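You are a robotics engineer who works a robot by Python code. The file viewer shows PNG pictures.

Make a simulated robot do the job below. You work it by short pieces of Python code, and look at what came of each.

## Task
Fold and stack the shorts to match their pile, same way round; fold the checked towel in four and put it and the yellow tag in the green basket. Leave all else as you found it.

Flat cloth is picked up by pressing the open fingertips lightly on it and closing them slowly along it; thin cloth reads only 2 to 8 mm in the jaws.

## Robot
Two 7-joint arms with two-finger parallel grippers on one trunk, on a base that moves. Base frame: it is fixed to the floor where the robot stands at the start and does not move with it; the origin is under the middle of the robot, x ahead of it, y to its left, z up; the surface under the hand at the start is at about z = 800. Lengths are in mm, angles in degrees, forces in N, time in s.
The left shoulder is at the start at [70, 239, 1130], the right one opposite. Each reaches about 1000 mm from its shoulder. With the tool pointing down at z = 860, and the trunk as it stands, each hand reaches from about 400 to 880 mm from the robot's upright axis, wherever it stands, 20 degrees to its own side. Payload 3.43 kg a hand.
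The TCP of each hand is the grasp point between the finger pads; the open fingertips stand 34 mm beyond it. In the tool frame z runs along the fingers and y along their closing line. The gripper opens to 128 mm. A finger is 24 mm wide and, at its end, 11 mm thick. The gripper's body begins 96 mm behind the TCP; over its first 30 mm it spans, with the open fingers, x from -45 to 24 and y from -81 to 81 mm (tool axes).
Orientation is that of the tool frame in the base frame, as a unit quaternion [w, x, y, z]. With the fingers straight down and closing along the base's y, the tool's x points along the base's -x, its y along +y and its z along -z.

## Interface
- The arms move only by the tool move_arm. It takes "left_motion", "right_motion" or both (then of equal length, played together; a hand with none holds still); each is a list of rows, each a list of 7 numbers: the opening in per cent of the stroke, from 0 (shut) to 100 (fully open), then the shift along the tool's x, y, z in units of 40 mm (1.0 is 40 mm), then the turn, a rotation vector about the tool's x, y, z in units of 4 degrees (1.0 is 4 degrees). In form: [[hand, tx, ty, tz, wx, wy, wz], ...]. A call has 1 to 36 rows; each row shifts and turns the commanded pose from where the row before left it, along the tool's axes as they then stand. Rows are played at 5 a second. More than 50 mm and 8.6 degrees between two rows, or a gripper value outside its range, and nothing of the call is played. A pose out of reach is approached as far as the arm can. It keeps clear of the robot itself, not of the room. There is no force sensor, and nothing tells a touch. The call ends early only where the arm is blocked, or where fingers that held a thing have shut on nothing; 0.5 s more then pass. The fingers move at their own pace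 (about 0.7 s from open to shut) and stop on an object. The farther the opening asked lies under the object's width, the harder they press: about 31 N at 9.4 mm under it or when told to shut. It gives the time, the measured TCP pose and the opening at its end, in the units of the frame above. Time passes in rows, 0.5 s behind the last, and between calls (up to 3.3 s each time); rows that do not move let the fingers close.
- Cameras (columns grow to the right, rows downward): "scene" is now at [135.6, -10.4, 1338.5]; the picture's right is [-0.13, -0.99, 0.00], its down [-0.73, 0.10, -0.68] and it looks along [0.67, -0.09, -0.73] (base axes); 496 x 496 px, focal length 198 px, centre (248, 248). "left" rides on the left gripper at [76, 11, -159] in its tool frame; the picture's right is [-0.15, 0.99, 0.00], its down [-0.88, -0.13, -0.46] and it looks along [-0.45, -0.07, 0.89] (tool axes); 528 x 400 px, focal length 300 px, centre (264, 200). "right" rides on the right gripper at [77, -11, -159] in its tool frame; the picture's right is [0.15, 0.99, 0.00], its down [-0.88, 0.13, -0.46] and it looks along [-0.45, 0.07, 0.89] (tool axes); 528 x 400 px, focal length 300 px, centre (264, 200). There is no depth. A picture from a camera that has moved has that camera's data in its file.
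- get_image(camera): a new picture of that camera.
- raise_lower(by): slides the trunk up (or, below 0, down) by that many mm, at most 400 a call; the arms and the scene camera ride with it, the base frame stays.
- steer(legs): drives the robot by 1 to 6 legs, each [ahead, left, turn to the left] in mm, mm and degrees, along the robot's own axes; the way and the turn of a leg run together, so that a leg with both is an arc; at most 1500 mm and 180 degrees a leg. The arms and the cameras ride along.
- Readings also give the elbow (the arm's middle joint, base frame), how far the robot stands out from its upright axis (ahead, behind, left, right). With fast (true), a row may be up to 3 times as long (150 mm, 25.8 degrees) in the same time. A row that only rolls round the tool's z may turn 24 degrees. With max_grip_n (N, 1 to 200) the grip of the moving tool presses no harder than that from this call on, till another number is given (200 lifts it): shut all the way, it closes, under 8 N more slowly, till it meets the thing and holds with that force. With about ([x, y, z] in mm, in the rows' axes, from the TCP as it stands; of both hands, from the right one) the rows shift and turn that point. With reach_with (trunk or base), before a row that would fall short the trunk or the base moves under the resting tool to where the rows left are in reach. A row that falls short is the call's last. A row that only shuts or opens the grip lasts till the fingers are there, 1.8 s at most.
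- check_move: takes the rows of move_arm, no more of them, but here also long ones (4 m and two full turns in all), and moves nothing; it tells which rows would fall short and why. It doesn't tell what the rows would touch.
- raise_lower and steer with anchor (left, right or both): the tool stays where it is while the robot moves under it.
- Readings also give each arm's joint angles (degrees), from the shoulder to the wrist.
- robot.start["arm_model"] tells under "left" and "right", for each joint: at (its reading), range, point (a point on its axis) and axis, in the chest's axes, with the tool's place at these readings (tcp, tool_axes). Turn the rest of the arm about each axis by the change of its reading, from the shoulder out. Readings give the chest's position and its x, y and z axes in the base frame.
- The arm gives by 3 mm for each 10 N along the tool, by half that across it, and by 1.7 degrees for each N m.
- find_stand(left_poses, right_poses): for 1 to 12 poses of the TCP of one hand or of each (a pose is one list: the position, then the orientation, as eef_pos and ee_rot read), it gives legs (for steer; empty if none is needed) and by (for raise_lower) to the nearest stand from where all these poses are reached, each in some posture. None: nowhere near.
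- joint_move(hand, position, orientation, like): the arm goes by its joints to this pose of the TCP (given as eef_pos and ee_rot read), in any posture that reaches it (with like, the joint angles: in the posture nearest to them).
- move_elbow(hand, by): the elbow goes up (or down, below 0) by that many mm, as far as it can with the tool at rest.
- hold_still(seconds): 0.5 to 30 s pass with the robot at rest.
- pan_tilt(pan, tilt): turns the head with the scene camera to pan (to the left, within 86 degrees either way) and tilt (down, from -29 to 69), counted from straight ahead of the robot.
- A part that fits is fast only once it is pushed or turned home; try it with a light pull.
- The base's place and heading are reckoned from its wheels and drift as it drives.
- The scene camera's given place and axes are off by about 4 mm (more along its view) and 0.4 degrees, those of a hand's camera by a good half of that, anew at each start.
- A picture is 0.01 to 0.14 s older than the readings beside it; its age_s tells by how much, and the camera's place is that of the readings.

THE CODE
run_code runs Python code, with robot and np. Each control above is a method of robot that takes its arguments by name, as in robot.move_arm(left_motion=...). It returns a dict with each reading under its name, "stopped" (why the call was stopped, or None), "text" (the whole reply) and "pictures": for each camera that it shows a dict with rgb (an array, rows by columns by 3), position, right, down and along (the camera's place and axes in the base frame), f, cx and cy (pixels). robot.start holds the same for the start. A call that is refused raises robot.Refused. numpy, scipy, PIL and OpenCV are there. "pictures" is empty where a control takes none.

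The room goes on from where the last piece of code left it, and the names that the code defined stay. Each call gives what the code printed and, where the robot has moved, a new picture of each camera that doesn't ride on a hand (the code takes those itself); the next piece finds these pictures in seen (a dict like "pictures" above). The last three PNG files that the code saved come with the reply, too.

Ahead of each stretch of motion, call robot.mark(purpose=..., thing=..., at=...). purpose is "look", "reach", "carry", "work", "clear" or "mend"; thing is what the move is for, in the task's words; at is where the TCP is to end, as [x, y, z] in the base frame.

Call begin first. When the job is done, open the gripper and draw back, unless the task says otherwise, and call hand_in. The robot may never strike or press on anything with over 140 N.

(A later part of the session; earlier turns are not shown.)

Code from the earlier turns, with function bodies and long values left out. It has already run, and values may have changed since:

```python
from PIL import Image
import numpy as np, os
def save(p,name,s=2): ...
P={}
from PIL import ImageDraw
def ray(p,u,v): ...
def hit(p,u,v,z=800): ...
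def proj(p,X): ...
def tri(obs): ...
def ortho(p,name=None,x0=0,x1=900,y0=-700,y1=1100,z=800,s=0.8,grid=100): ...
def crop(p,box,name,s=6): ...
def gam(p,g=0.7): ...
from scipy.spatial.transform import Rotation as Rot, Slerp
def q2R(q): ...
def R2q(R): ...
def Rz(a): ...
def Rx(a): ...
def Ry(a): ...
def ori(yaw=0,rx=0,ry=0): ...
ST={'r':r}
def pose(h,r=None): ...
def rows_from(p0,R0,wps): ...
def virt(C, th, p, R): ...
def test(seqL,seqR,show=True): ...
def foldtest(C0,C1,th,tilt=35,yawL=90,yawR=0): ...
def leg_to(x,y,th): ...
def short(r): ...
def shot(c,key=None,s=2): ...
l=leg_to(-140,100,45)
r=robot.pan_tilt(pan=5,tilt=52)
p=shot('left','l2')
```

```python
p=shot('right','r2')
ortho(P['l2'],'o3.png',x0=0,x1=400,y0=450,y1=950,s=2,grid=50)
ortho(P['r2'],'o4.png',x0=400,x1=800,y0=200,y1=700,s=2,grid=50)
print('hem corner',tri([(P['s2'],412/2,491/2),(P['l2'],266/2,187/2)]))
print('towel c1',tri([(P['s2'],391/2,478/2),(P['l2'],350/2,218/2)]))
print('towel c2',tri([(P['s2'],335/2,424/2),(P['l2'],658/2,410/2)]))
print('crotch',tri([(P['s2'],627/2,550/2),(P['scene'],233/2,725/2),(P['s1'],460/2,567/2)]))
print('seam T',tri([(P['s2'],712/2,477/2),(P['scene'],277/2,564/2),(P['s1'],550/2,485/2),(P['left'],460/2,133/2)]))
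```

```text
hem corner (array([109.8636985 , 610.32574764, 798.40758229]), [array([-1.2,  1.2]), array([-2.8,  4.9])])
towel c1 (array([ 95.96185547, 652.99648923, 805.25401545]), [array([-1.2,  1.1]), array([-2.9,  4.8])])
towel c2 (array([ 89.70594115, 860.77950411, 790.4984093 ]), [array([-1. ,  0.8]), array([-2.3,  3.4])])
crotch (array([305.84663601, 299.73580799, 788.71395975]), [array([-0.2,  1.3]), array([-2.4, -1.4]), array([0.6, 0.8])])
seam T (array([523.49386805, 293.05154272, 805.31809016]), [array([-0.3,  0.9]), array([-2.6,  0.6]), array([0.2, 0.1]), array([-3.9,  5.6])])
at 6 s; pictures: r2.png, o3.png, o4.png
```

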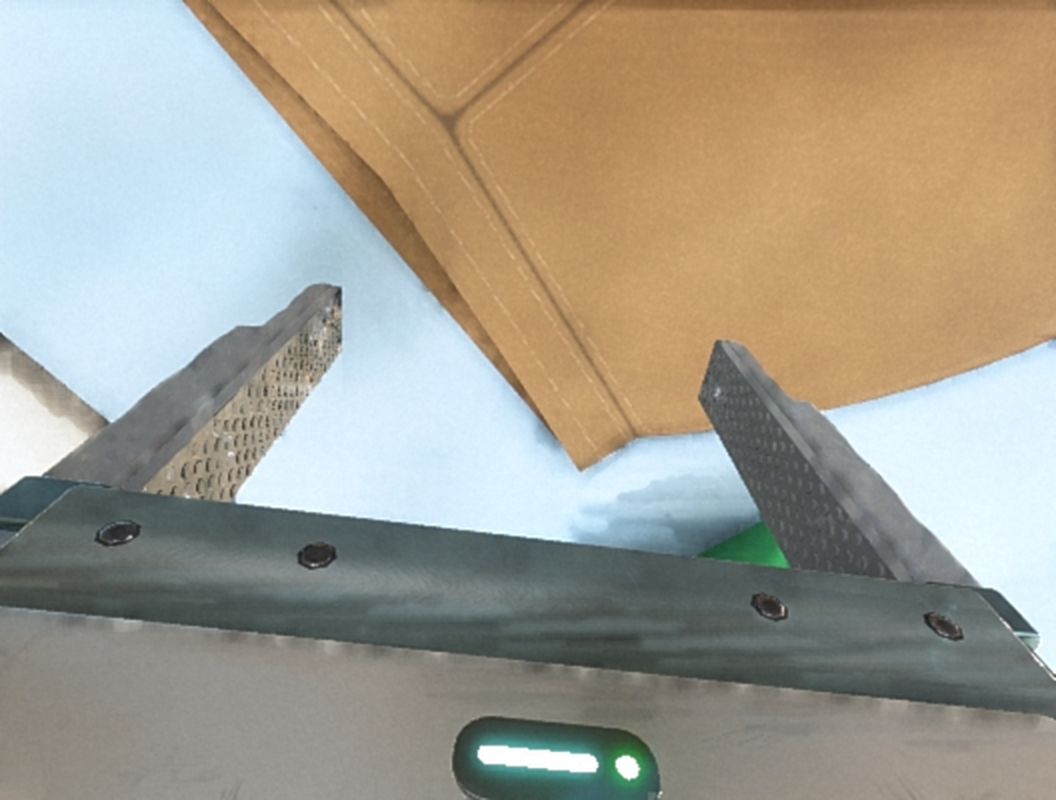

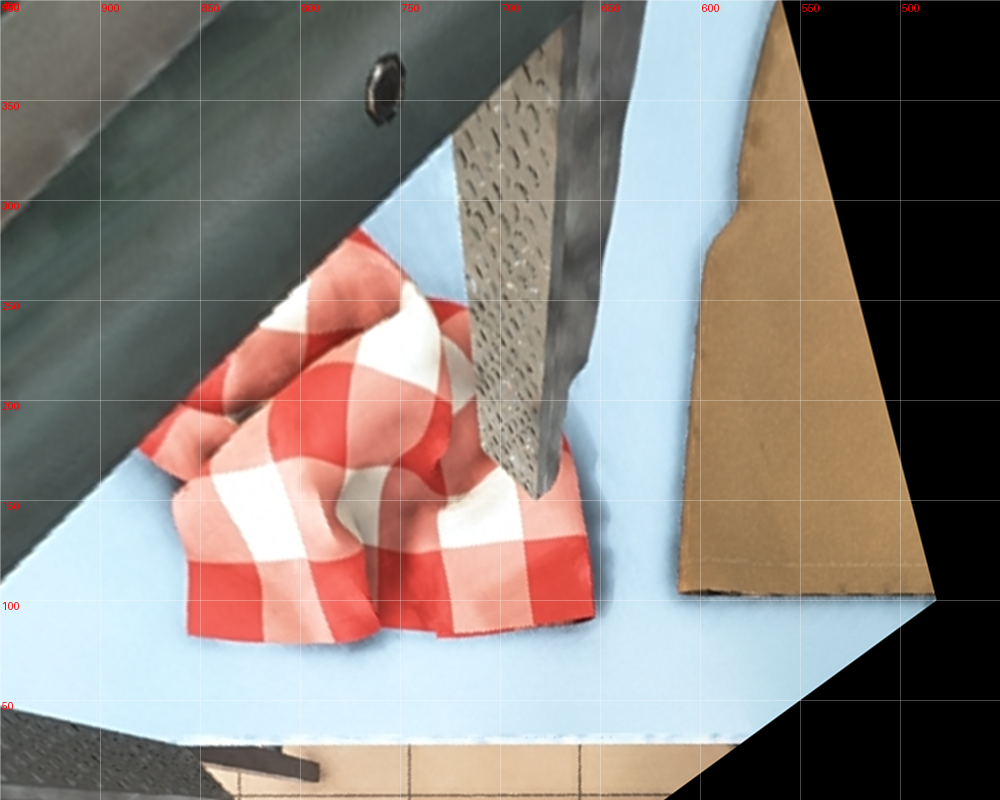

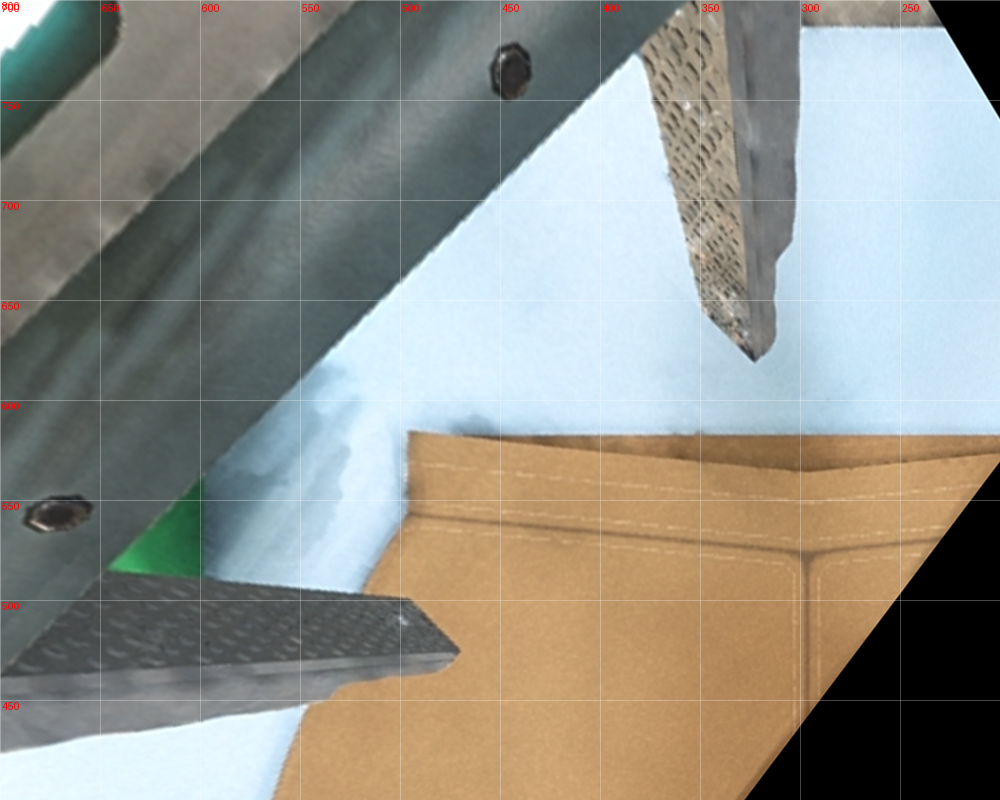

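```python
def tips(p_,R_,g=128):
    return np.array([p_+R_.apply([sx*12,sy*(g/2+t),34]) for sy in(-1,1) for sx in (1,-1) for t in (0,11)])
def sheet(items,name,s=10,w=14,cols=6):
    n=len(items);rows=(n+cols-1)//cols;S=2*w*s
    I=Image.new('RGB',(cols*S,rows*S))
    for i,it in enumerate(items):
        key,u,v=it[:3];p=P[key];u0=int(round(u))-w;v0=int(round(v))-w
        im=Image.fromarray(p['rgb']).crop((u0,v0,u0+2*w,v0+2*w)).resize((S,S),Image.BICUBIC);D=ImageDraw.Draw(im)
        pts=it[3] if len(it)>3 else [(u,v)]
        for a,b in pts:
            x=(a-u0)*s;y=(b-v0)*s;D.line([x-5,y,x+5,y],fill=(255,0,255));D.line([x,y-5,x,y+5],fill=(255,0,255))
        D.text((3,3),f"{i} {key} o=({u0},{v0})",fill=(255,0,0));I.paste(im,((i%cols)*S,(i//cols)*S))
    I.save(name)
RS={'scene':robot.start,'left':robot.start,'right':robot.start,'s1':robot.start,'s2':r,'l2':r,'r2':r}
items=[]
for key,h in [('scene','left'),('scene','right'),('s1','left'),('s2','left'),('s2','right'),('left','left'),('right','right')]:
    T=tips(*pose(h,RS[key]));uv=proj(P[key],T)
    for k in (0,4):
        c=uv[k:k+4].mean(0);items.append((key,c[0],c[1],uv[k:k+4]))
sheet(items[:10],'t0.png',s=12,w=10,cols=5)
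sheet(items[10:],'t1.png',s=6,w=30,cols=4)
```

```text
at 6 s; pictures: t0.png, t1.png
```

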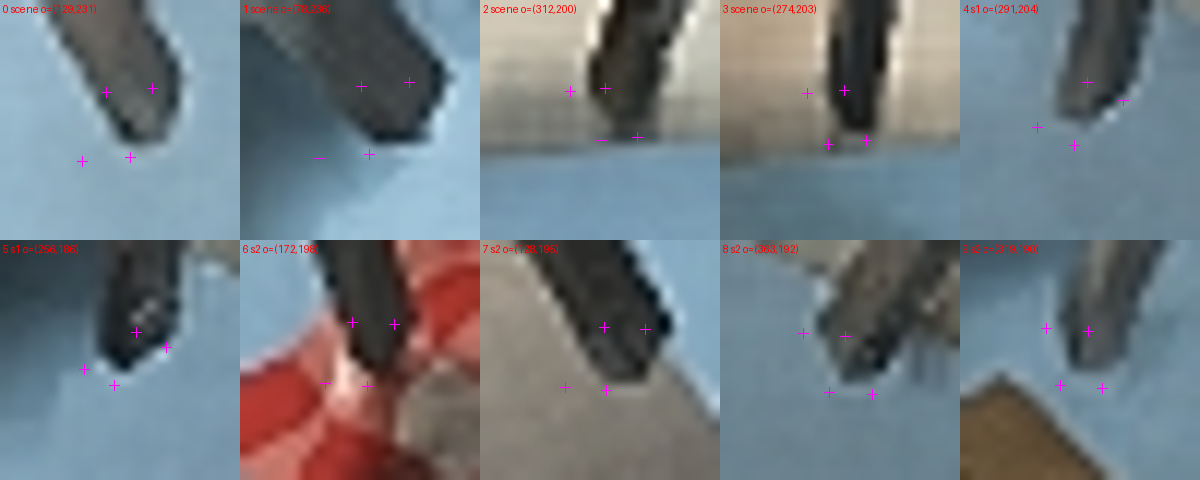

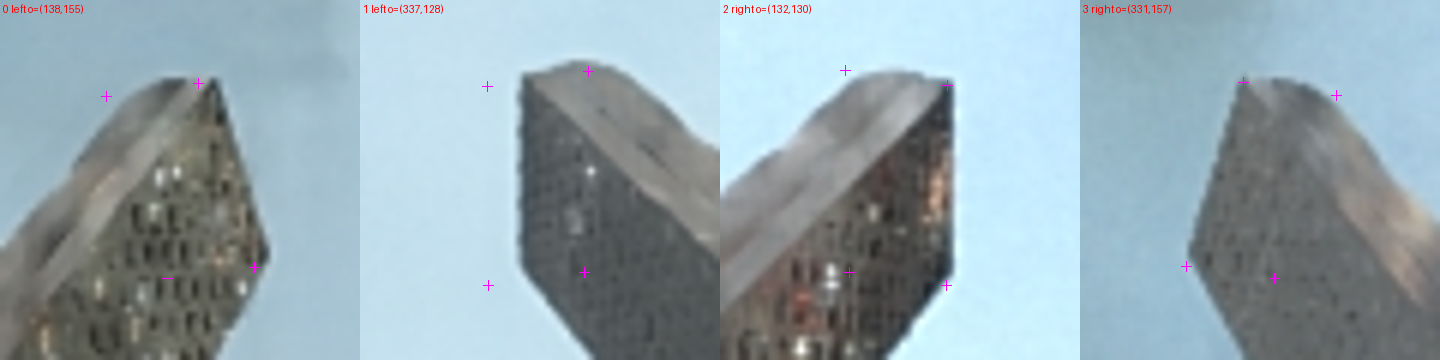

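```python
F={'T':[('scene',138.5,282),('s1',275,242.5),('s2',356,238.5),('left',230,66.5),('r2',226,61)],
'WL':[('scene',79.5,271.5),('s1',247.5,208.5),('s2',322,201.5),('left',436.5,101.5),('r2',290.5,235.5)],
'WR':[('scene',200.5,260),('s1',334.5,260.5),('s2',423.5,263.5),('left',63,157)],
'HL':[('s2',206,245.5),('l2',133,93.5)],
'c1':[('s2',195.5,239),('l2',175,109)],'c2':[('s2',167.5,212),('l2',329,205)],
'PR':[('scene',350.5,238.5),('right',75,28.5)],
'CR':[('scene',116.5,362.5),('s1',230,283.5),('s2',313.5,275)],
'V':[('left',237,111),('r2',195,92)],
'BL':[('left',440,56),('r2',318,218)]}
items=[o for k in F for o in F[k]]
sheet(items,'t0.png',s=10,w=10,cols=6)
```

```text
at 6 s; pictures: t0.png
```

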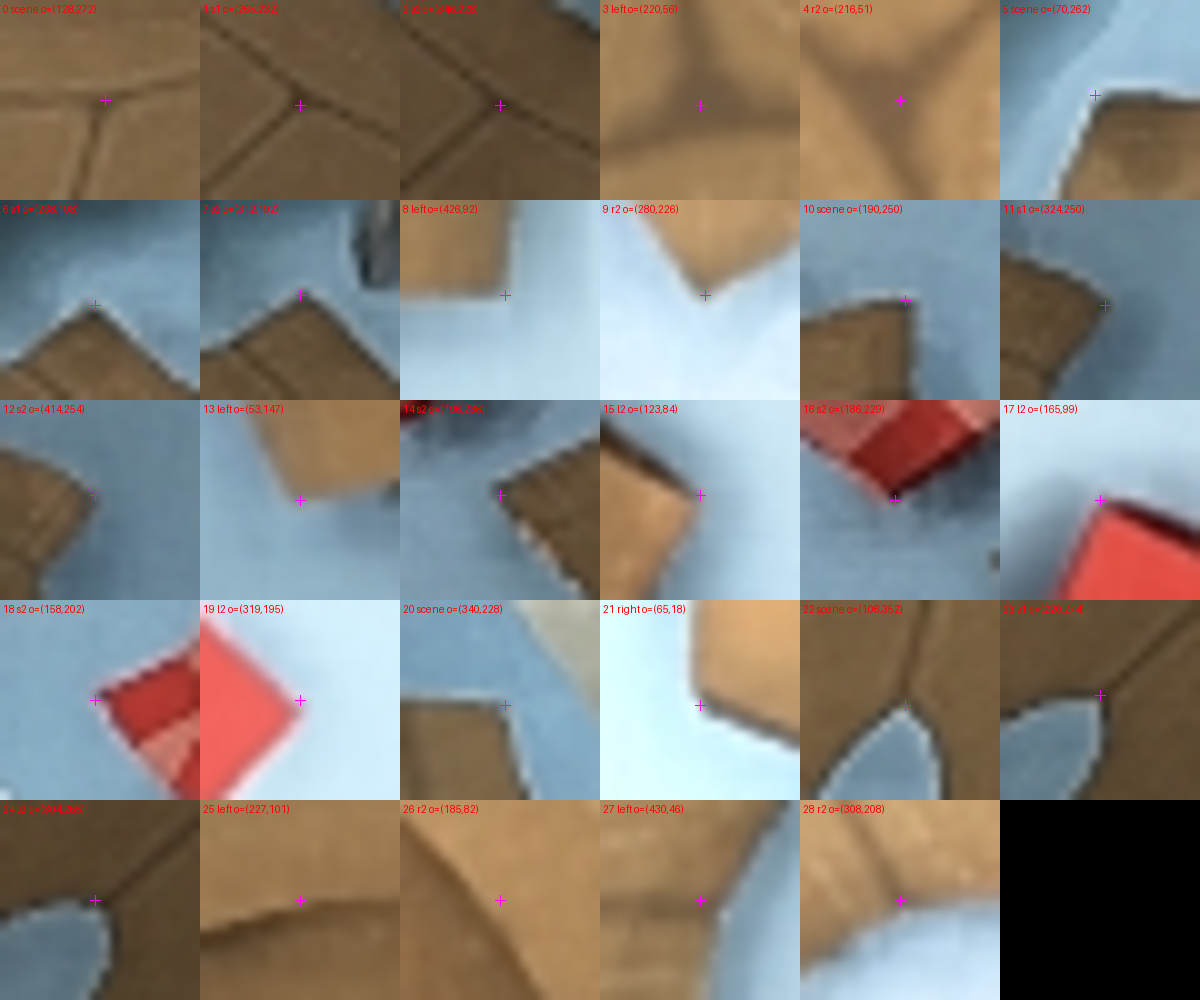

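```python
from scipy.optimize import least_squares
F={'T':[('scene',138,282.2),('s1',275,242),('s2',355.7,238.3),('left',230,67),('r2',225.5,60.5)],
'WL':[('scene',80,271.4),('s1',247.3,208.5),('s2',322.3,201.2),('left',436.8,101.7),('r2',290.5,235.7)],
'WR':[('scene',201.3,260),('s1',334.8,260),('s2',424,263.5),('left',62.5,157.3)],
'HL':[('s2',205.5,245.3),('l2',133.2,93.7)],
'c1':[('s2',195.3,239),('l2',175.2,109)],'c2':[('s2',167.5,211.7),('l2',329.5,206)],
'PR':[('scene',350.5,238.2),('right',74.5,28.7)],
'CR':[('scene',116.5,362.2),('s1',230,283.7),('s2',314.2,275.5)],
'BL':[('left',442,57.3),('r2',318,218.3)]}
CAM={'scene':'scene','s1':'scene','s2':'scene','left':'left','l2':'left','right':'right','r2':'right'}
STAND={'scene':0,'s1':0,'left':0,'right':0,'s2':1,'l2':1,'r2':1}
def corr(p,c):
    B=np.array([p['right'],p['down'],p['along']]).T
    B2=B@Rot.from_rotvec(np.radians(c[3:6])).as_matrix();q=dict(p)
    q['position']=p['position']+B@c[:3];q['right'],q['down'],q['along']=B2.T;return q
tipobs=[];offs=[(2.7,-1.1),(3.9,-1),(1.5,-.5),(1.4,-.8),(1.3,-1.5),(1.1,-.9),(2.3,-.9),(3,-.6),(1.2,-.9),(1.2,-1.2)];i=0
for key,h in [('scene','left'),('scene','right'),('s1','left'),('s2','left'),('s2','right')]:
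    T=tips(*pose(h,RS[key]))
    for k in (0,4):
        X=T[k:k+4].mean(0);tipobs.append((key,X,proj(P[key],X)+offs[i]));i+=1
hobs={'left':[(174.2,168),(183,197.3),(364.2,140.3),(363.8,172.3)],'right':[(170.8,143.2),(170.8,175),(358.2,170.2),(348.8,199.7)]}
names=list(F)
def unpack(x): return {'scene':x[:6],'left':x[6:12],'right':x[12:18]},x[18:21],x[21:24],x[24:].reshape(-1,3)
def res(x):
    C,dr,fg,X=unpack(x);out=[]
    out+=list(C['scene']/[3,3,5,.4,.4,.4])+list(C['left']/[2,2,3,.25,.25,.25])+list(C['right']/[2,2,3,.25,.25,.25])+list(dr/[3,3,.4])+list(fg/[1,1,.5])
    Q={k:corr(P[k],C[CAM[k]]) for k in CAM}
    for n,Xi in zip(names,X):
        for k,u,v in F[n]:
            Y=Xi if STAND[k]==0 else Rz(dr[2]).apply(Xi-[-138,101,0])+[-138+dr[0],101+dr[1],0]
            out+=list((proj(Q[k],Y)-[u,v])/(0.5 if CAM[k]=='scene' else 0.8))
    for k,Xt,uv in tipobs: out+=list((proj(Q[k],Xt)-uv)/0.5)
    for h in hobs:
        p_,R_=pose(h,robot.start)
        for (sy,sx),uv in zip([(-1,1),(-1,-1),(1,1),(1,-1)],hobs[h]):
            out+=list((proj(Q[h],p_+R_.apply([sx*(12+fg[0]),sy*(64+fg[1]),34+fg[2]]))-uv)/0.7)
    return np.array(out)
x0=np.r_[np.zeros(24),np.concatenate([tri([(P[k],u,v) for k,u,v in F[n]])[0] for n in names])]
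sol=least_squares(res,x0,loss='soft_l1');C,dr,fg,X=unpack(sol.x)
np.set_printoptions(precision=2,suppress=True,linewidth=160)
print(C,dr,fg,np.sqrt((sol.fun**2).mean()));
for n,Xi in zip(names,X):print(n,Xi)
print(sol.fun)
```

```text
{'scene': array([-1.  ,  2.04, -5.  , -0.16, -0.4 ,  0.08]), 'left': array([-2.02,  1.16,  1.12, -0.03, -0.22,  0.09]), 'right': array([-0.1 ,  1.22, -2.92, -0.01, -0.06, -0.16])} [0.95 0.5  0.04] [-0.46  0.61  0.06] 0.4481507207708109
T [520.38 295.24 804.03]
WL [579.6  486.47 816.55]
WR [581.35  99.41 809.92]
HL [104.46 609.8  803.24]
c1 [ 91.04 651.54 809.4 ]
c2 [ 84.81 853.23 801.29]
PR [ 600.31 -448.17  823.13]
CR [293.97 295.92 800.32]
BL [541.61 490.69 809.22]
[-0.33  0.68 -1.   -0.41 -0.99  0.21 -1.01  0.58  0.37 -0.13 -0.87  0.36 -0.05  0.61 -0.97 -0.06 -0.25 -0.66  0.32  0.17  0.1  -0.46  0.61  0.13  0.4   0.12
  1.19 -0.25 -0.01 -0.21  0.88 -0.84 -0.52 -0.13 -0.04  0.05 -0.36 -0.36 -0.28 -0.19 -0.19 -0.09 -0.25  0.   -1.13 -0.18  0.71  0.29 -0.39  0.33 -0.1   0.12
 -0.26  0.27 -0.09  0.15 -0.23  0.23 -0.08  0.13  0.31 -0.3   0.11 -0.17 -0.6   0.11 -0.17 -0.03 -0.95 -0.42  0.76  0.83 -0.19  0.29 -0.2   0.18  0.43  0.12
  0.63  0.18  0.1  -0.01 -0.39 -1.21  0.03 -0.43  0.09  0.81  0.75  0.04 -0.05  0.34 -0.32  0.06  0.14 -0.72  0.14  0.18 -0.24 -0.39  0.13  0.11 -0.35  0.1
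  0.22  0.55  0.31  0.22 -0.12  0.05 -0.1   0.17  0.27 -0.31]
at 6 s; pictures: none, as the robot has not moved
```

```python
CAL=C
from scipy.interpolate import PchipInterpolator, CubicSpline
def shot(c,key=None,s=2,sv=True):
    r=robot.get_image(camera=c); p=corr(r['pictures'][c],CAL[c])
    if key:
        P[key]=p
        if sv: save(p,key+'.png',s)
    return p
for k in CAM: P[k+'c']=corr(P[k],CAL[CAM[k]])
def tcp_for(low,R):
    # TCP such that the middle of the fingertips' lowest edge is at 'low'
    a=R.apply([11.5,0,34]);b=R.apply([-11.5,0,34])
    o=(a+b)/2 if abs(a[2]-b[2])<0.5 else (a if a[2]<b[2] else b)
    return np.asarray(low,float)-o
CMD={}
def sync():
    for h in('left','right'):
        p,R=pose(h);g=CMD[h][2] if h in CMD else ST['r'][h+'_finger_gap'];CMD[h]=(p,R,g)
sync()
def path(h,keys,n,ease=True,ts=None,start=None):
    K=[start or CMD[h]]+list(keys)
    Pp=np.array([k[0] for k in K],float);G=np.array([k[2] for k in K],float)
    if ts is None:
        d=[max(np.linalg.norm(Pp[i+1]-Pp[i]),4*np.degrees((K[i][1].inv()*K[i+1][1]).magnitude()),1e-3) for i in range(len(K)-1)]
        t=np.r_[0,np.cumsum(d)]
    else: t=np.r_[0,ts]
    t=t/t[-1];s=np.arange(1,n+1)/n
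    if ease: s=0.35*s+0.65*(3*s**2-2*s**3)
    s=np.clip(s,0,1)
    pp=PchipInterpolator(t,Pp)(s);RR=Slerp(t,Rot.concatenate([k[1] for k in K]))(s);gg=np.interp(s,t,G)
    return [(pp[i],RR[i],gg[i]) for i in range(n)]
def play(L=None,Rr=None,check=True,dry=False,**kw):
    k={}
    if L:k['left_motion']=rows_from(CMD['left'][0],CMD['left'][1],L)
    if Rr:k['right_motion']=rows_from(CMD['right'][0],CMD['right'][1],Rr)
    for a in k:
        A=np.array(k[a]);print(a,len(A),'max step mm',round(40*np.linalg.norm(A[:,1:4],axis=1).max(),1),'deg',round(4*np.linalg.norm(A[:,4:],axis=1).max(),1))
    if check or dry:
        o=robot.check_move(**k)
        if dry or 'every row is in reach' not in o['text']:
            print('CHECK:',o['text']);return None
    r=robot.move_arm(**k,**kw);ST['r']=r
    if L:CMD['left']=L[-1]
    if Rr:CMD['right']=Rr[-1]
    print('stopped:',r['stopped'],'t',r['time_s'])
    for h in('left','right'):
        p,R=pose(h);print(h,p,'err',p-CMD[h][0],'rot err',np.degrees((R*CMD[h][1].inv()).as_rotvec()),'gap',r[h+'_finger_gap'],'elbow',r[h+'_elbow'])
    return r
RL=ori(90,-25);RR_=ori(90,-15)
print(RL.apply([0,0,1]),RL.apply([1,0,0]))
gL=tcp_for([146,596,800],RL);gR=tcp_for([538,478,800],RR_)
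print(gL,gR)
robot.mark(purpose="reach",thing="shorts",at=gR.tolist())
L=path('left',[(gL+[0,0,45],RL,58)],10);Rr=path('right',[(gR+[0,0,45],RR_,58)],10)
r=play(L,Rr)
if r:
    shot('left','l3');shot('right','r3')
```

```text
[ 0.   -0.42 -0.91] [-0.   -0.91  0.42]
[146.   599.95 835.67] [538.   475.69 835.82]
left_motion 10 max step mm 24.0 deg 6.8
right_motion 10 max step mm 16.7 deg 6.3
stopped: None t 8.9
left [145.8 599.  881.7] err [-0.2  -0.95  1.03] rot err [-0.07  0.06 -0.1 ] gap 58.0 elbow [-192.0, 742.0, 1086.0]
right [538.  475.2 881.7] err [ 0.   -0.49  0.88] rot err [0.05 0.   0.  ] gap 58.0 elbow [445.0, 206.0, 1119.9]
at 9 s; pictures: scene, l3.png, r3.png
```

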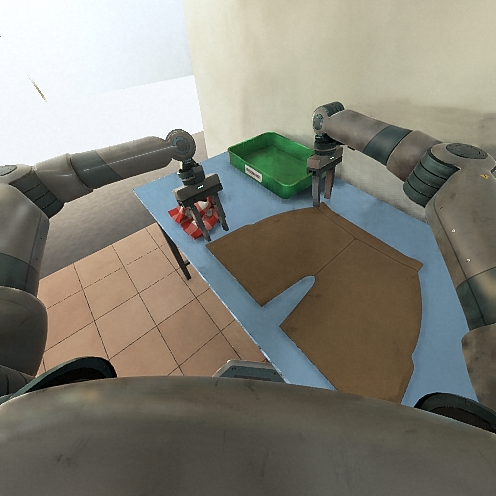

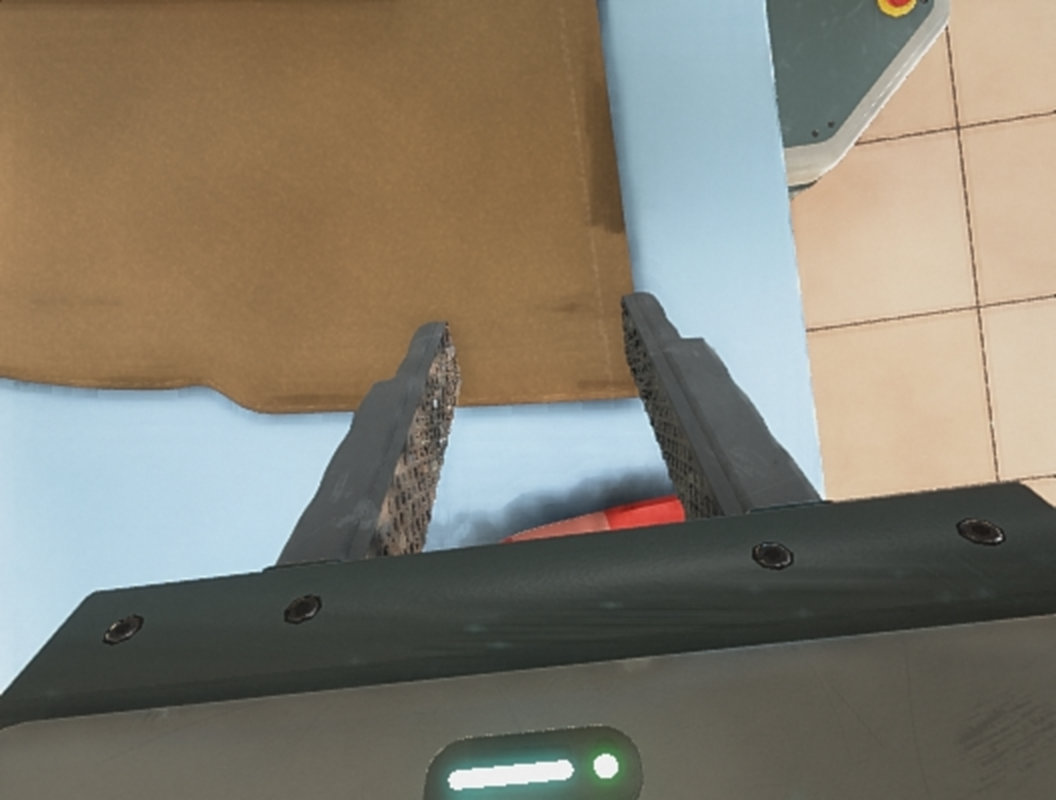

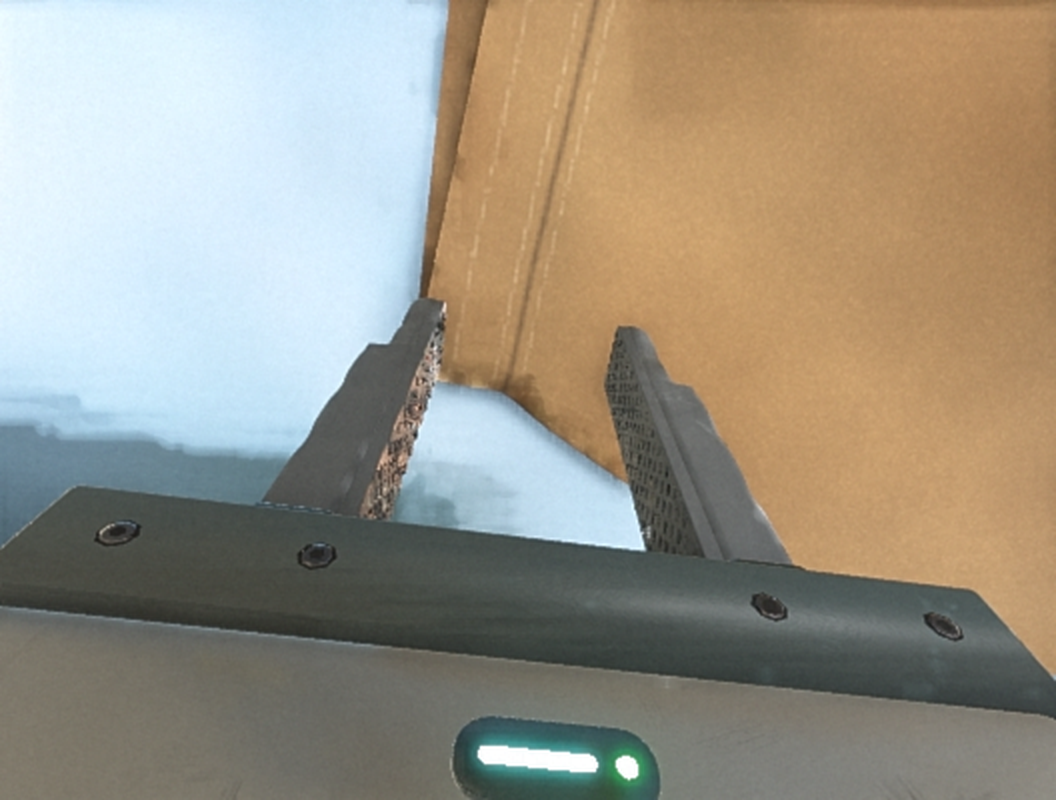

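```python
def overlay(key,ptsets,name,s=2):
    p=P[key];im=Image.fromarray(p['rgb']).resize((p['rgb'].shape[1]*s,p['rgb'].shape[0]*s),Image.LANCZOS);D=ImageDraw.Draw(im)
    cols=[(255,0,255),(0,255,0),(255,255,0),(0,0,255),(255,0,0)]
    for i,pts in enumerate(ptsets):
        for u,v in proj(p,np.atleast_2d(pts))*s:
            D.line([u-4,v,u+4,v],fill=cols[i%5]);D.line([u,v-4,u,v+4],fill=cols[i%5])
    im.save(name)
overlay('l3',[tips(gL,RL,58),tips(*pose('left'),58),[X[3]]],'a.png')
overlay('r3',[tips(gR,RR_,58),tips(*pose('right'),58),[X[1],X[8],X[0]]],'b.png')
print(tri([(P['r3'],503/2,391/2),(P['r2c'],318,218.3),(P['leftc'],442,57.3)]))
print(tri([(P['l3'],211/2,385/2),(P['l2c'],81/2,427/2)]))
print(hit(P['l3'],600/2,400/2,803),hit(P['l3'],400/2,410/2,803),hit(P['l3'],632/2,280/2,803),hit(P['l3'],602/2,20/2,803))
print(hit(P['l3'],945/2,30/2,300),hit(P['l3'],815/2,185/2,300))
```

```text
(array([542.53, 493.57, 805.03]), [array([-0.2, -0.4]), array([ 0.5, -0.5]), array([0.5, 0.6])])
(array([287.43, 581.44, 812.52]), [array([-1. ,  1.2]), array([-0.4, -1. ])])
[123.78 609.26 803.  ] [209.77 602.06 803.  ] [103.94 561.13 803.  ] [102.3 453.4 803. ]
[-362.95  250.96  300.  ] [-193.16  408.03  300.  ]
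at 9 s; pictures: a.png, b.png
```

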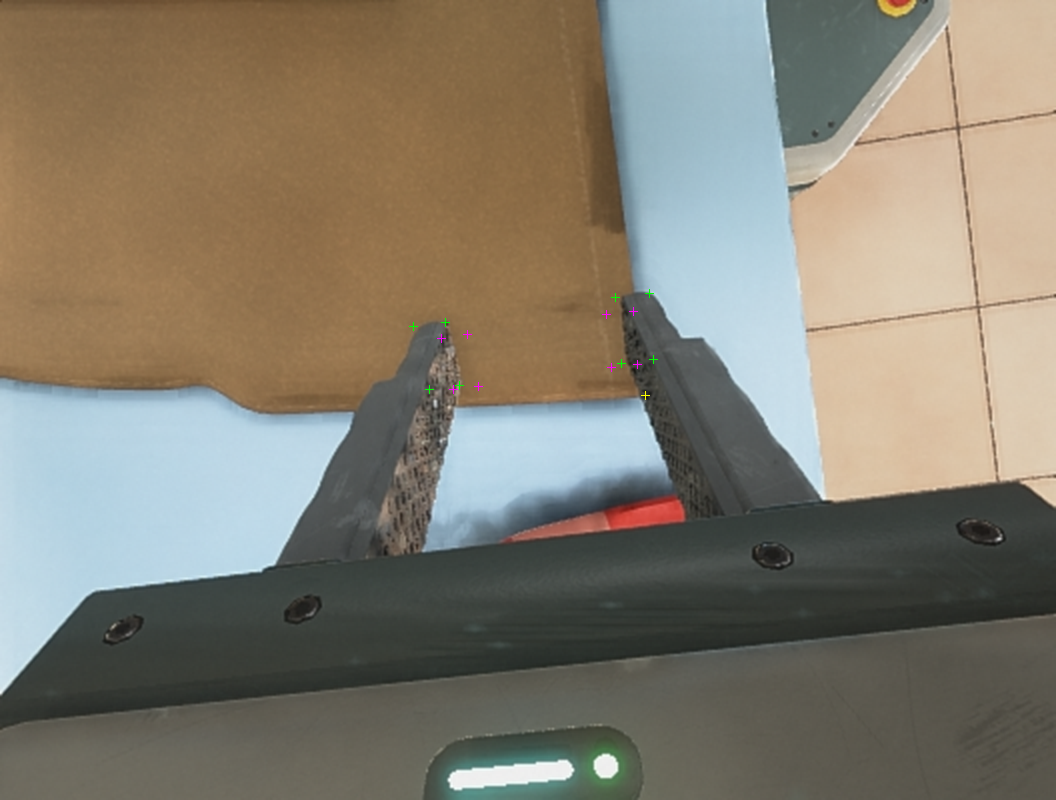

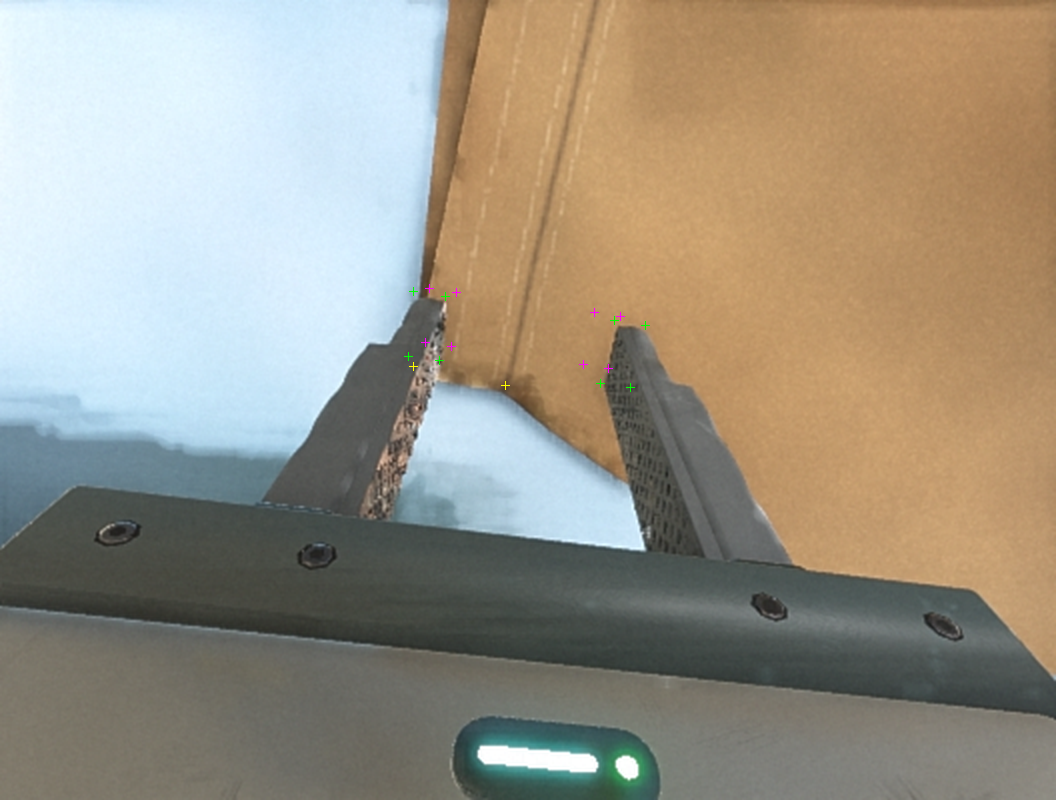

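```python
gL=tcp_for([148,597,800],RL);gR=tcp_for([536,483,800],RR_)
robot.mark(purpose="reach",thing="shorts",at=gR.tolist())
L=path('left',[(gL,RL,58)],5);Rr=path('right',[(gR,RR_,58)],5)
r=play(L,Rr)
shot('left','l4');shot('right','r4');
```

```text
left_motion 5 max step mm 11.8 deg 0.0
right_motion 5 max step mm 11.9 deg 0.0
stopped: None t 10.6
left [147.7 600.1 838.3] err [-0.3  -0.85  2.63] rot err [-0.16 -0.04 -0.16] gap 58.0 elbow [-190.0, 740.0, 1065.0]
right [535.5 479.5 838.8] err [-0.5  -1.19  2.98] rot err [-0.11 -0.32  0.04] gap 58.0 elbow [439.0, 214.0, 1099.0]
at 11 s; pictures: scene, l4.png, r4.png
```

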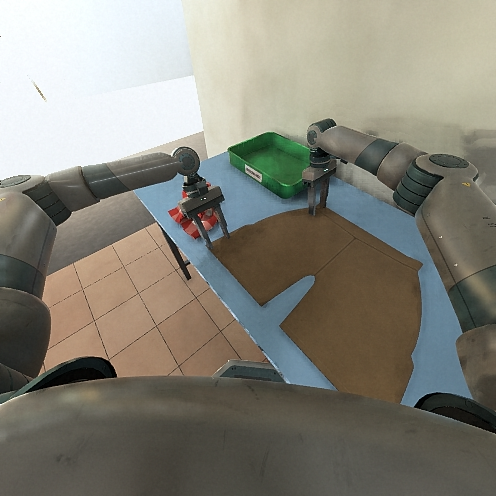

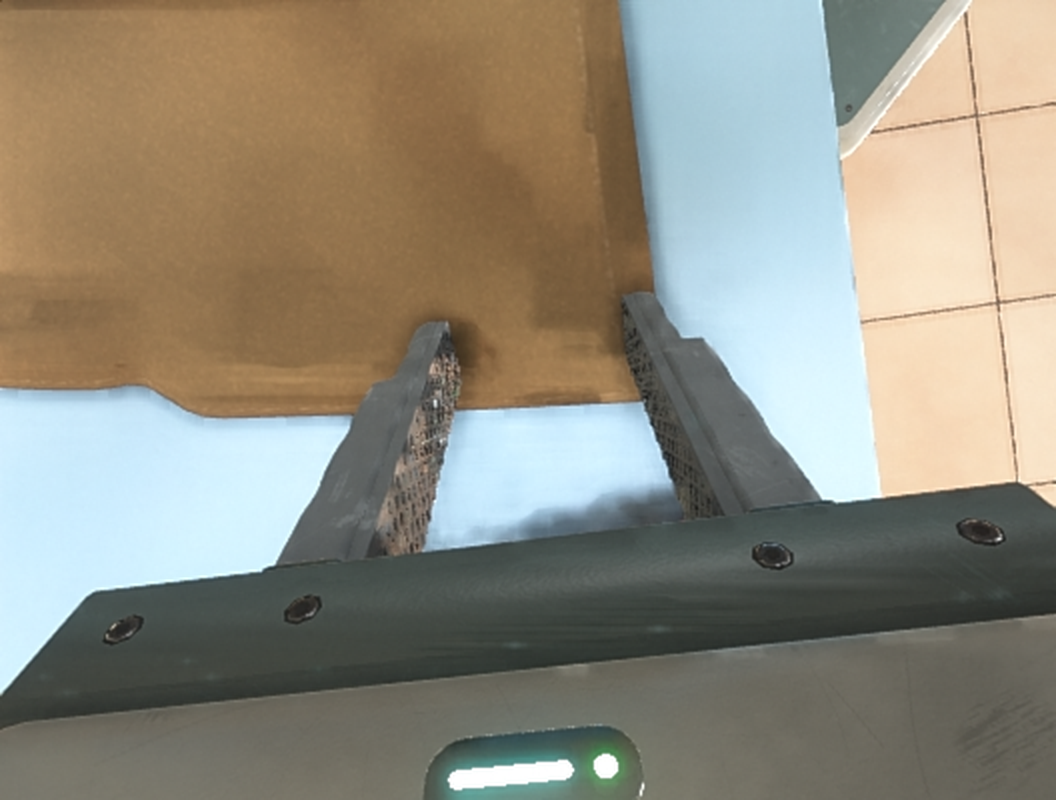

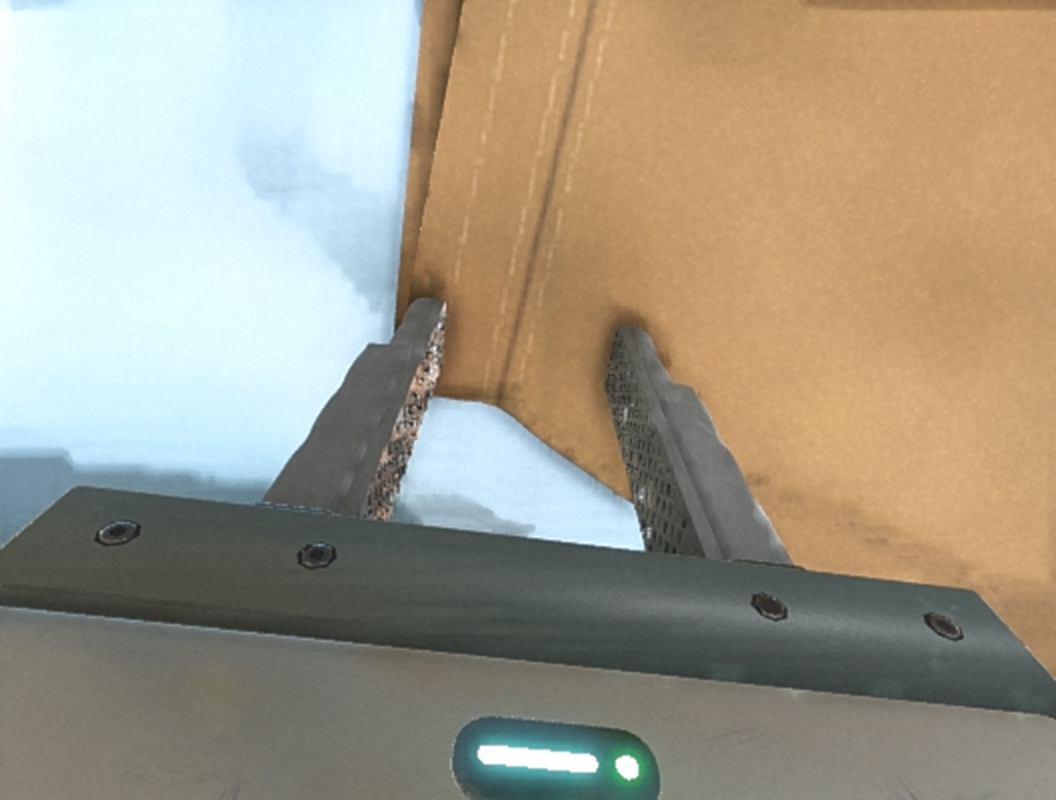

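```python
def closing(h,shift,n=10,gend=0,hold=2):
    p,R,g=CMD[h];shift=np.array(shift,float)
    w=[(p+shift*(i/n),R,g+(gend-g)*i/n) for i in range(1,n+1)]
    return w+[w[-1]]*hold
robot.mark(purpose="reach",thing="shorts",at=(gR+[-22,0,0]).tolist())
r=play(closing('left',[22,0,0]),closing('right',[-22,0,0]))
shot('left','l5');shot('right','r5');
```

```text
left_motion 12 max step mm 2.2 deg 0.0
right_motion 12 max step mm 2.2 deg 0.0
stopped: None t 13.1
left [168.8 599.9 838.3] err [-1.2  -1.05  2.63] rot err [-0.08  0.04 -0.18] gap 3.4 elbow [-169.0, 736.0, 1065.0]
right [514.6 479.8 839. ] err [ 0.6  -0.89  3.18] rot err [ 0.06 -0.17 -0.06] gap 7.6 elbow [443.0, 207.0, 1098.0]
at 13 s; pictures: scene, l5.png, r5.png
```

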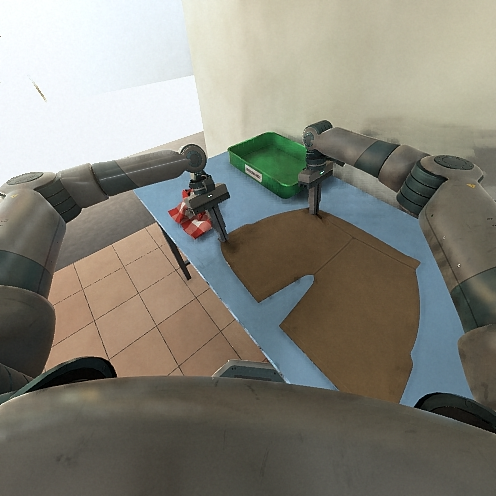

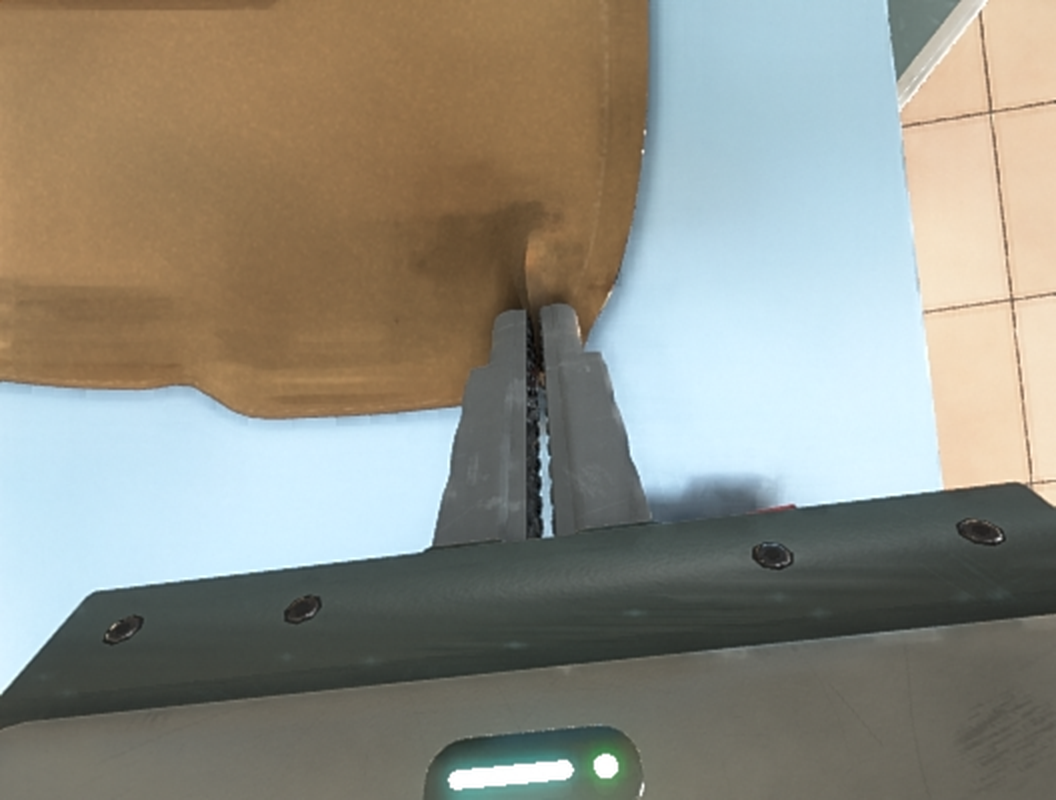

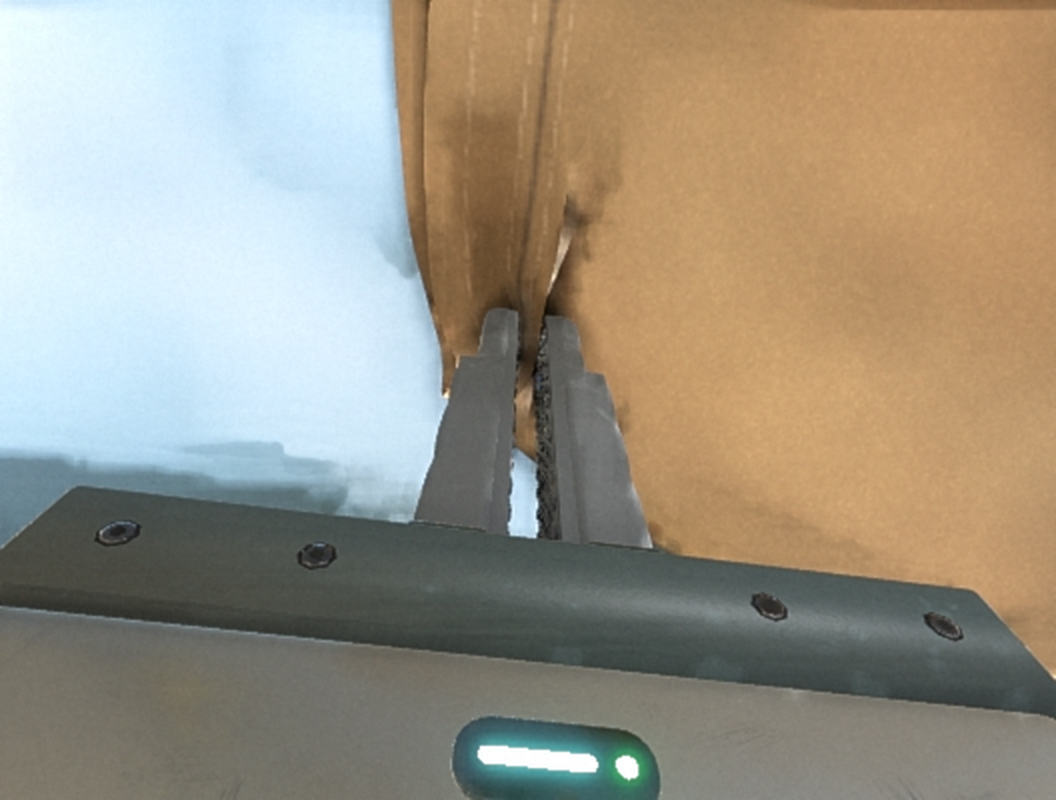

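```python
def tipk(x,y,z,R,g=0): return (np.array([x,y,z],float)-R.apply([0,0,34]),R,g)
def tipof(h):
    p,R=pose(h);return p+R.apply([0,0,34])
print(tipof('left'),tipof('right'))
xl,xr=170,514
L1=path('left',[tipk(xl,570,865,ori(90,-20)),tipk(xl,510,950,ori(90,-10)),tipk(xl,435,1010,ori(90,0))],12,ts=[1,2.3,3.6])
R1=path('right',[tipk(xr,468,835,ori(90,-12)),tipk(xr,452,872,ori(90,-6)),tipk(xr,435,900,ori(90,0))],12,ts=[1,2.3,3.6])
for D,tl,tr in [(280,30,35),(280,40,40),(300,40,40)]:
    L2=[tipk(xl,60+D,965,ori(90,tl*.5)),tipk(xl,5+D,825,ori(90,tl))];R2=[tipk(xr,135+D,870,ori(90,tr*.5)),tipk(xr,115+D,825,ori(90,tr))]
    play(L1+L2,R1+R2,dry=True)
print([round(np.linalg.norm(a[0]+a[1].apply([0,0,34])-b[0]-b[1].apply([0,0,34]))) for a,b in zip(L1,R1)])
robot.mark(purpose="work",thing="shorts",at=R1[-1][0].tolist())
r=play(L1,R1)
shot('scene','s6');shot('left','l6');shot('right','r6');
```

```text
[168.73 585.49 807.51] [514.69 471.03 806.15]
left_motion 14 max step mm 156.7 deg 15.0
right_motion 14 max step mm 57.6 deg 17.5
CHECK: left hand would fall short: row 14 (row 14: the arm would meet the robot's body; short by 58.0 mm and 6.0 degrees; another posture of the arm reaches the last pose; with reach_with the robot looks for a place from which the rows are in reach)
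left_motion 14 max step mm 159.8 deg 20.0
right_motion 14 max step mm 59.2 deg 20.0
CHECK: left hand would fall short: row 14 (row 14: the arm would meet the robot's body; short by 86.0 mm and 11.0 degrees; the last pose is in reach with the trunk moved by -250.0 mm; with reach_with the robot looks for a place from which the rows are in reach)
left_motion 14 max step mm 159.8 deg 20.0
right_motion 14 max step mm 59.2 deg 20.0
CHECK: left hand would fall short: row 14 (row 14: the arm would meet the robot's body; short by 76.0 mm and 10.0 degrees; another posture of the arm reaches the last pose; with reach_with the robot looks for a place from which the rows are in reach)
[362, 362, 361, 360, 359, 358, 357, 358, 358, 359, 360, 361]
left_motion 12 max step mm 34.8 deg 3.0
right_motion 12 max step mm 13.3 deg 1.8
stopped: None t 16.5
left [ 170.1  433.2 1045.3] err [ 0.1 -1.8  1.3] rot err [-0.    0.16  0.  ] gap 3.4 elbow [-55.0, 683.0, 1245.0]
right [514.1 432.7 934.1] err [ 0.1 -2.3  0.1] rot err [-0.08  0.24  0.  ] gap 4.5 elbow [495.0, 94.0, 1136.0]
at 17 s; pictures: scene, s6.png, l6.png, r6.png
```

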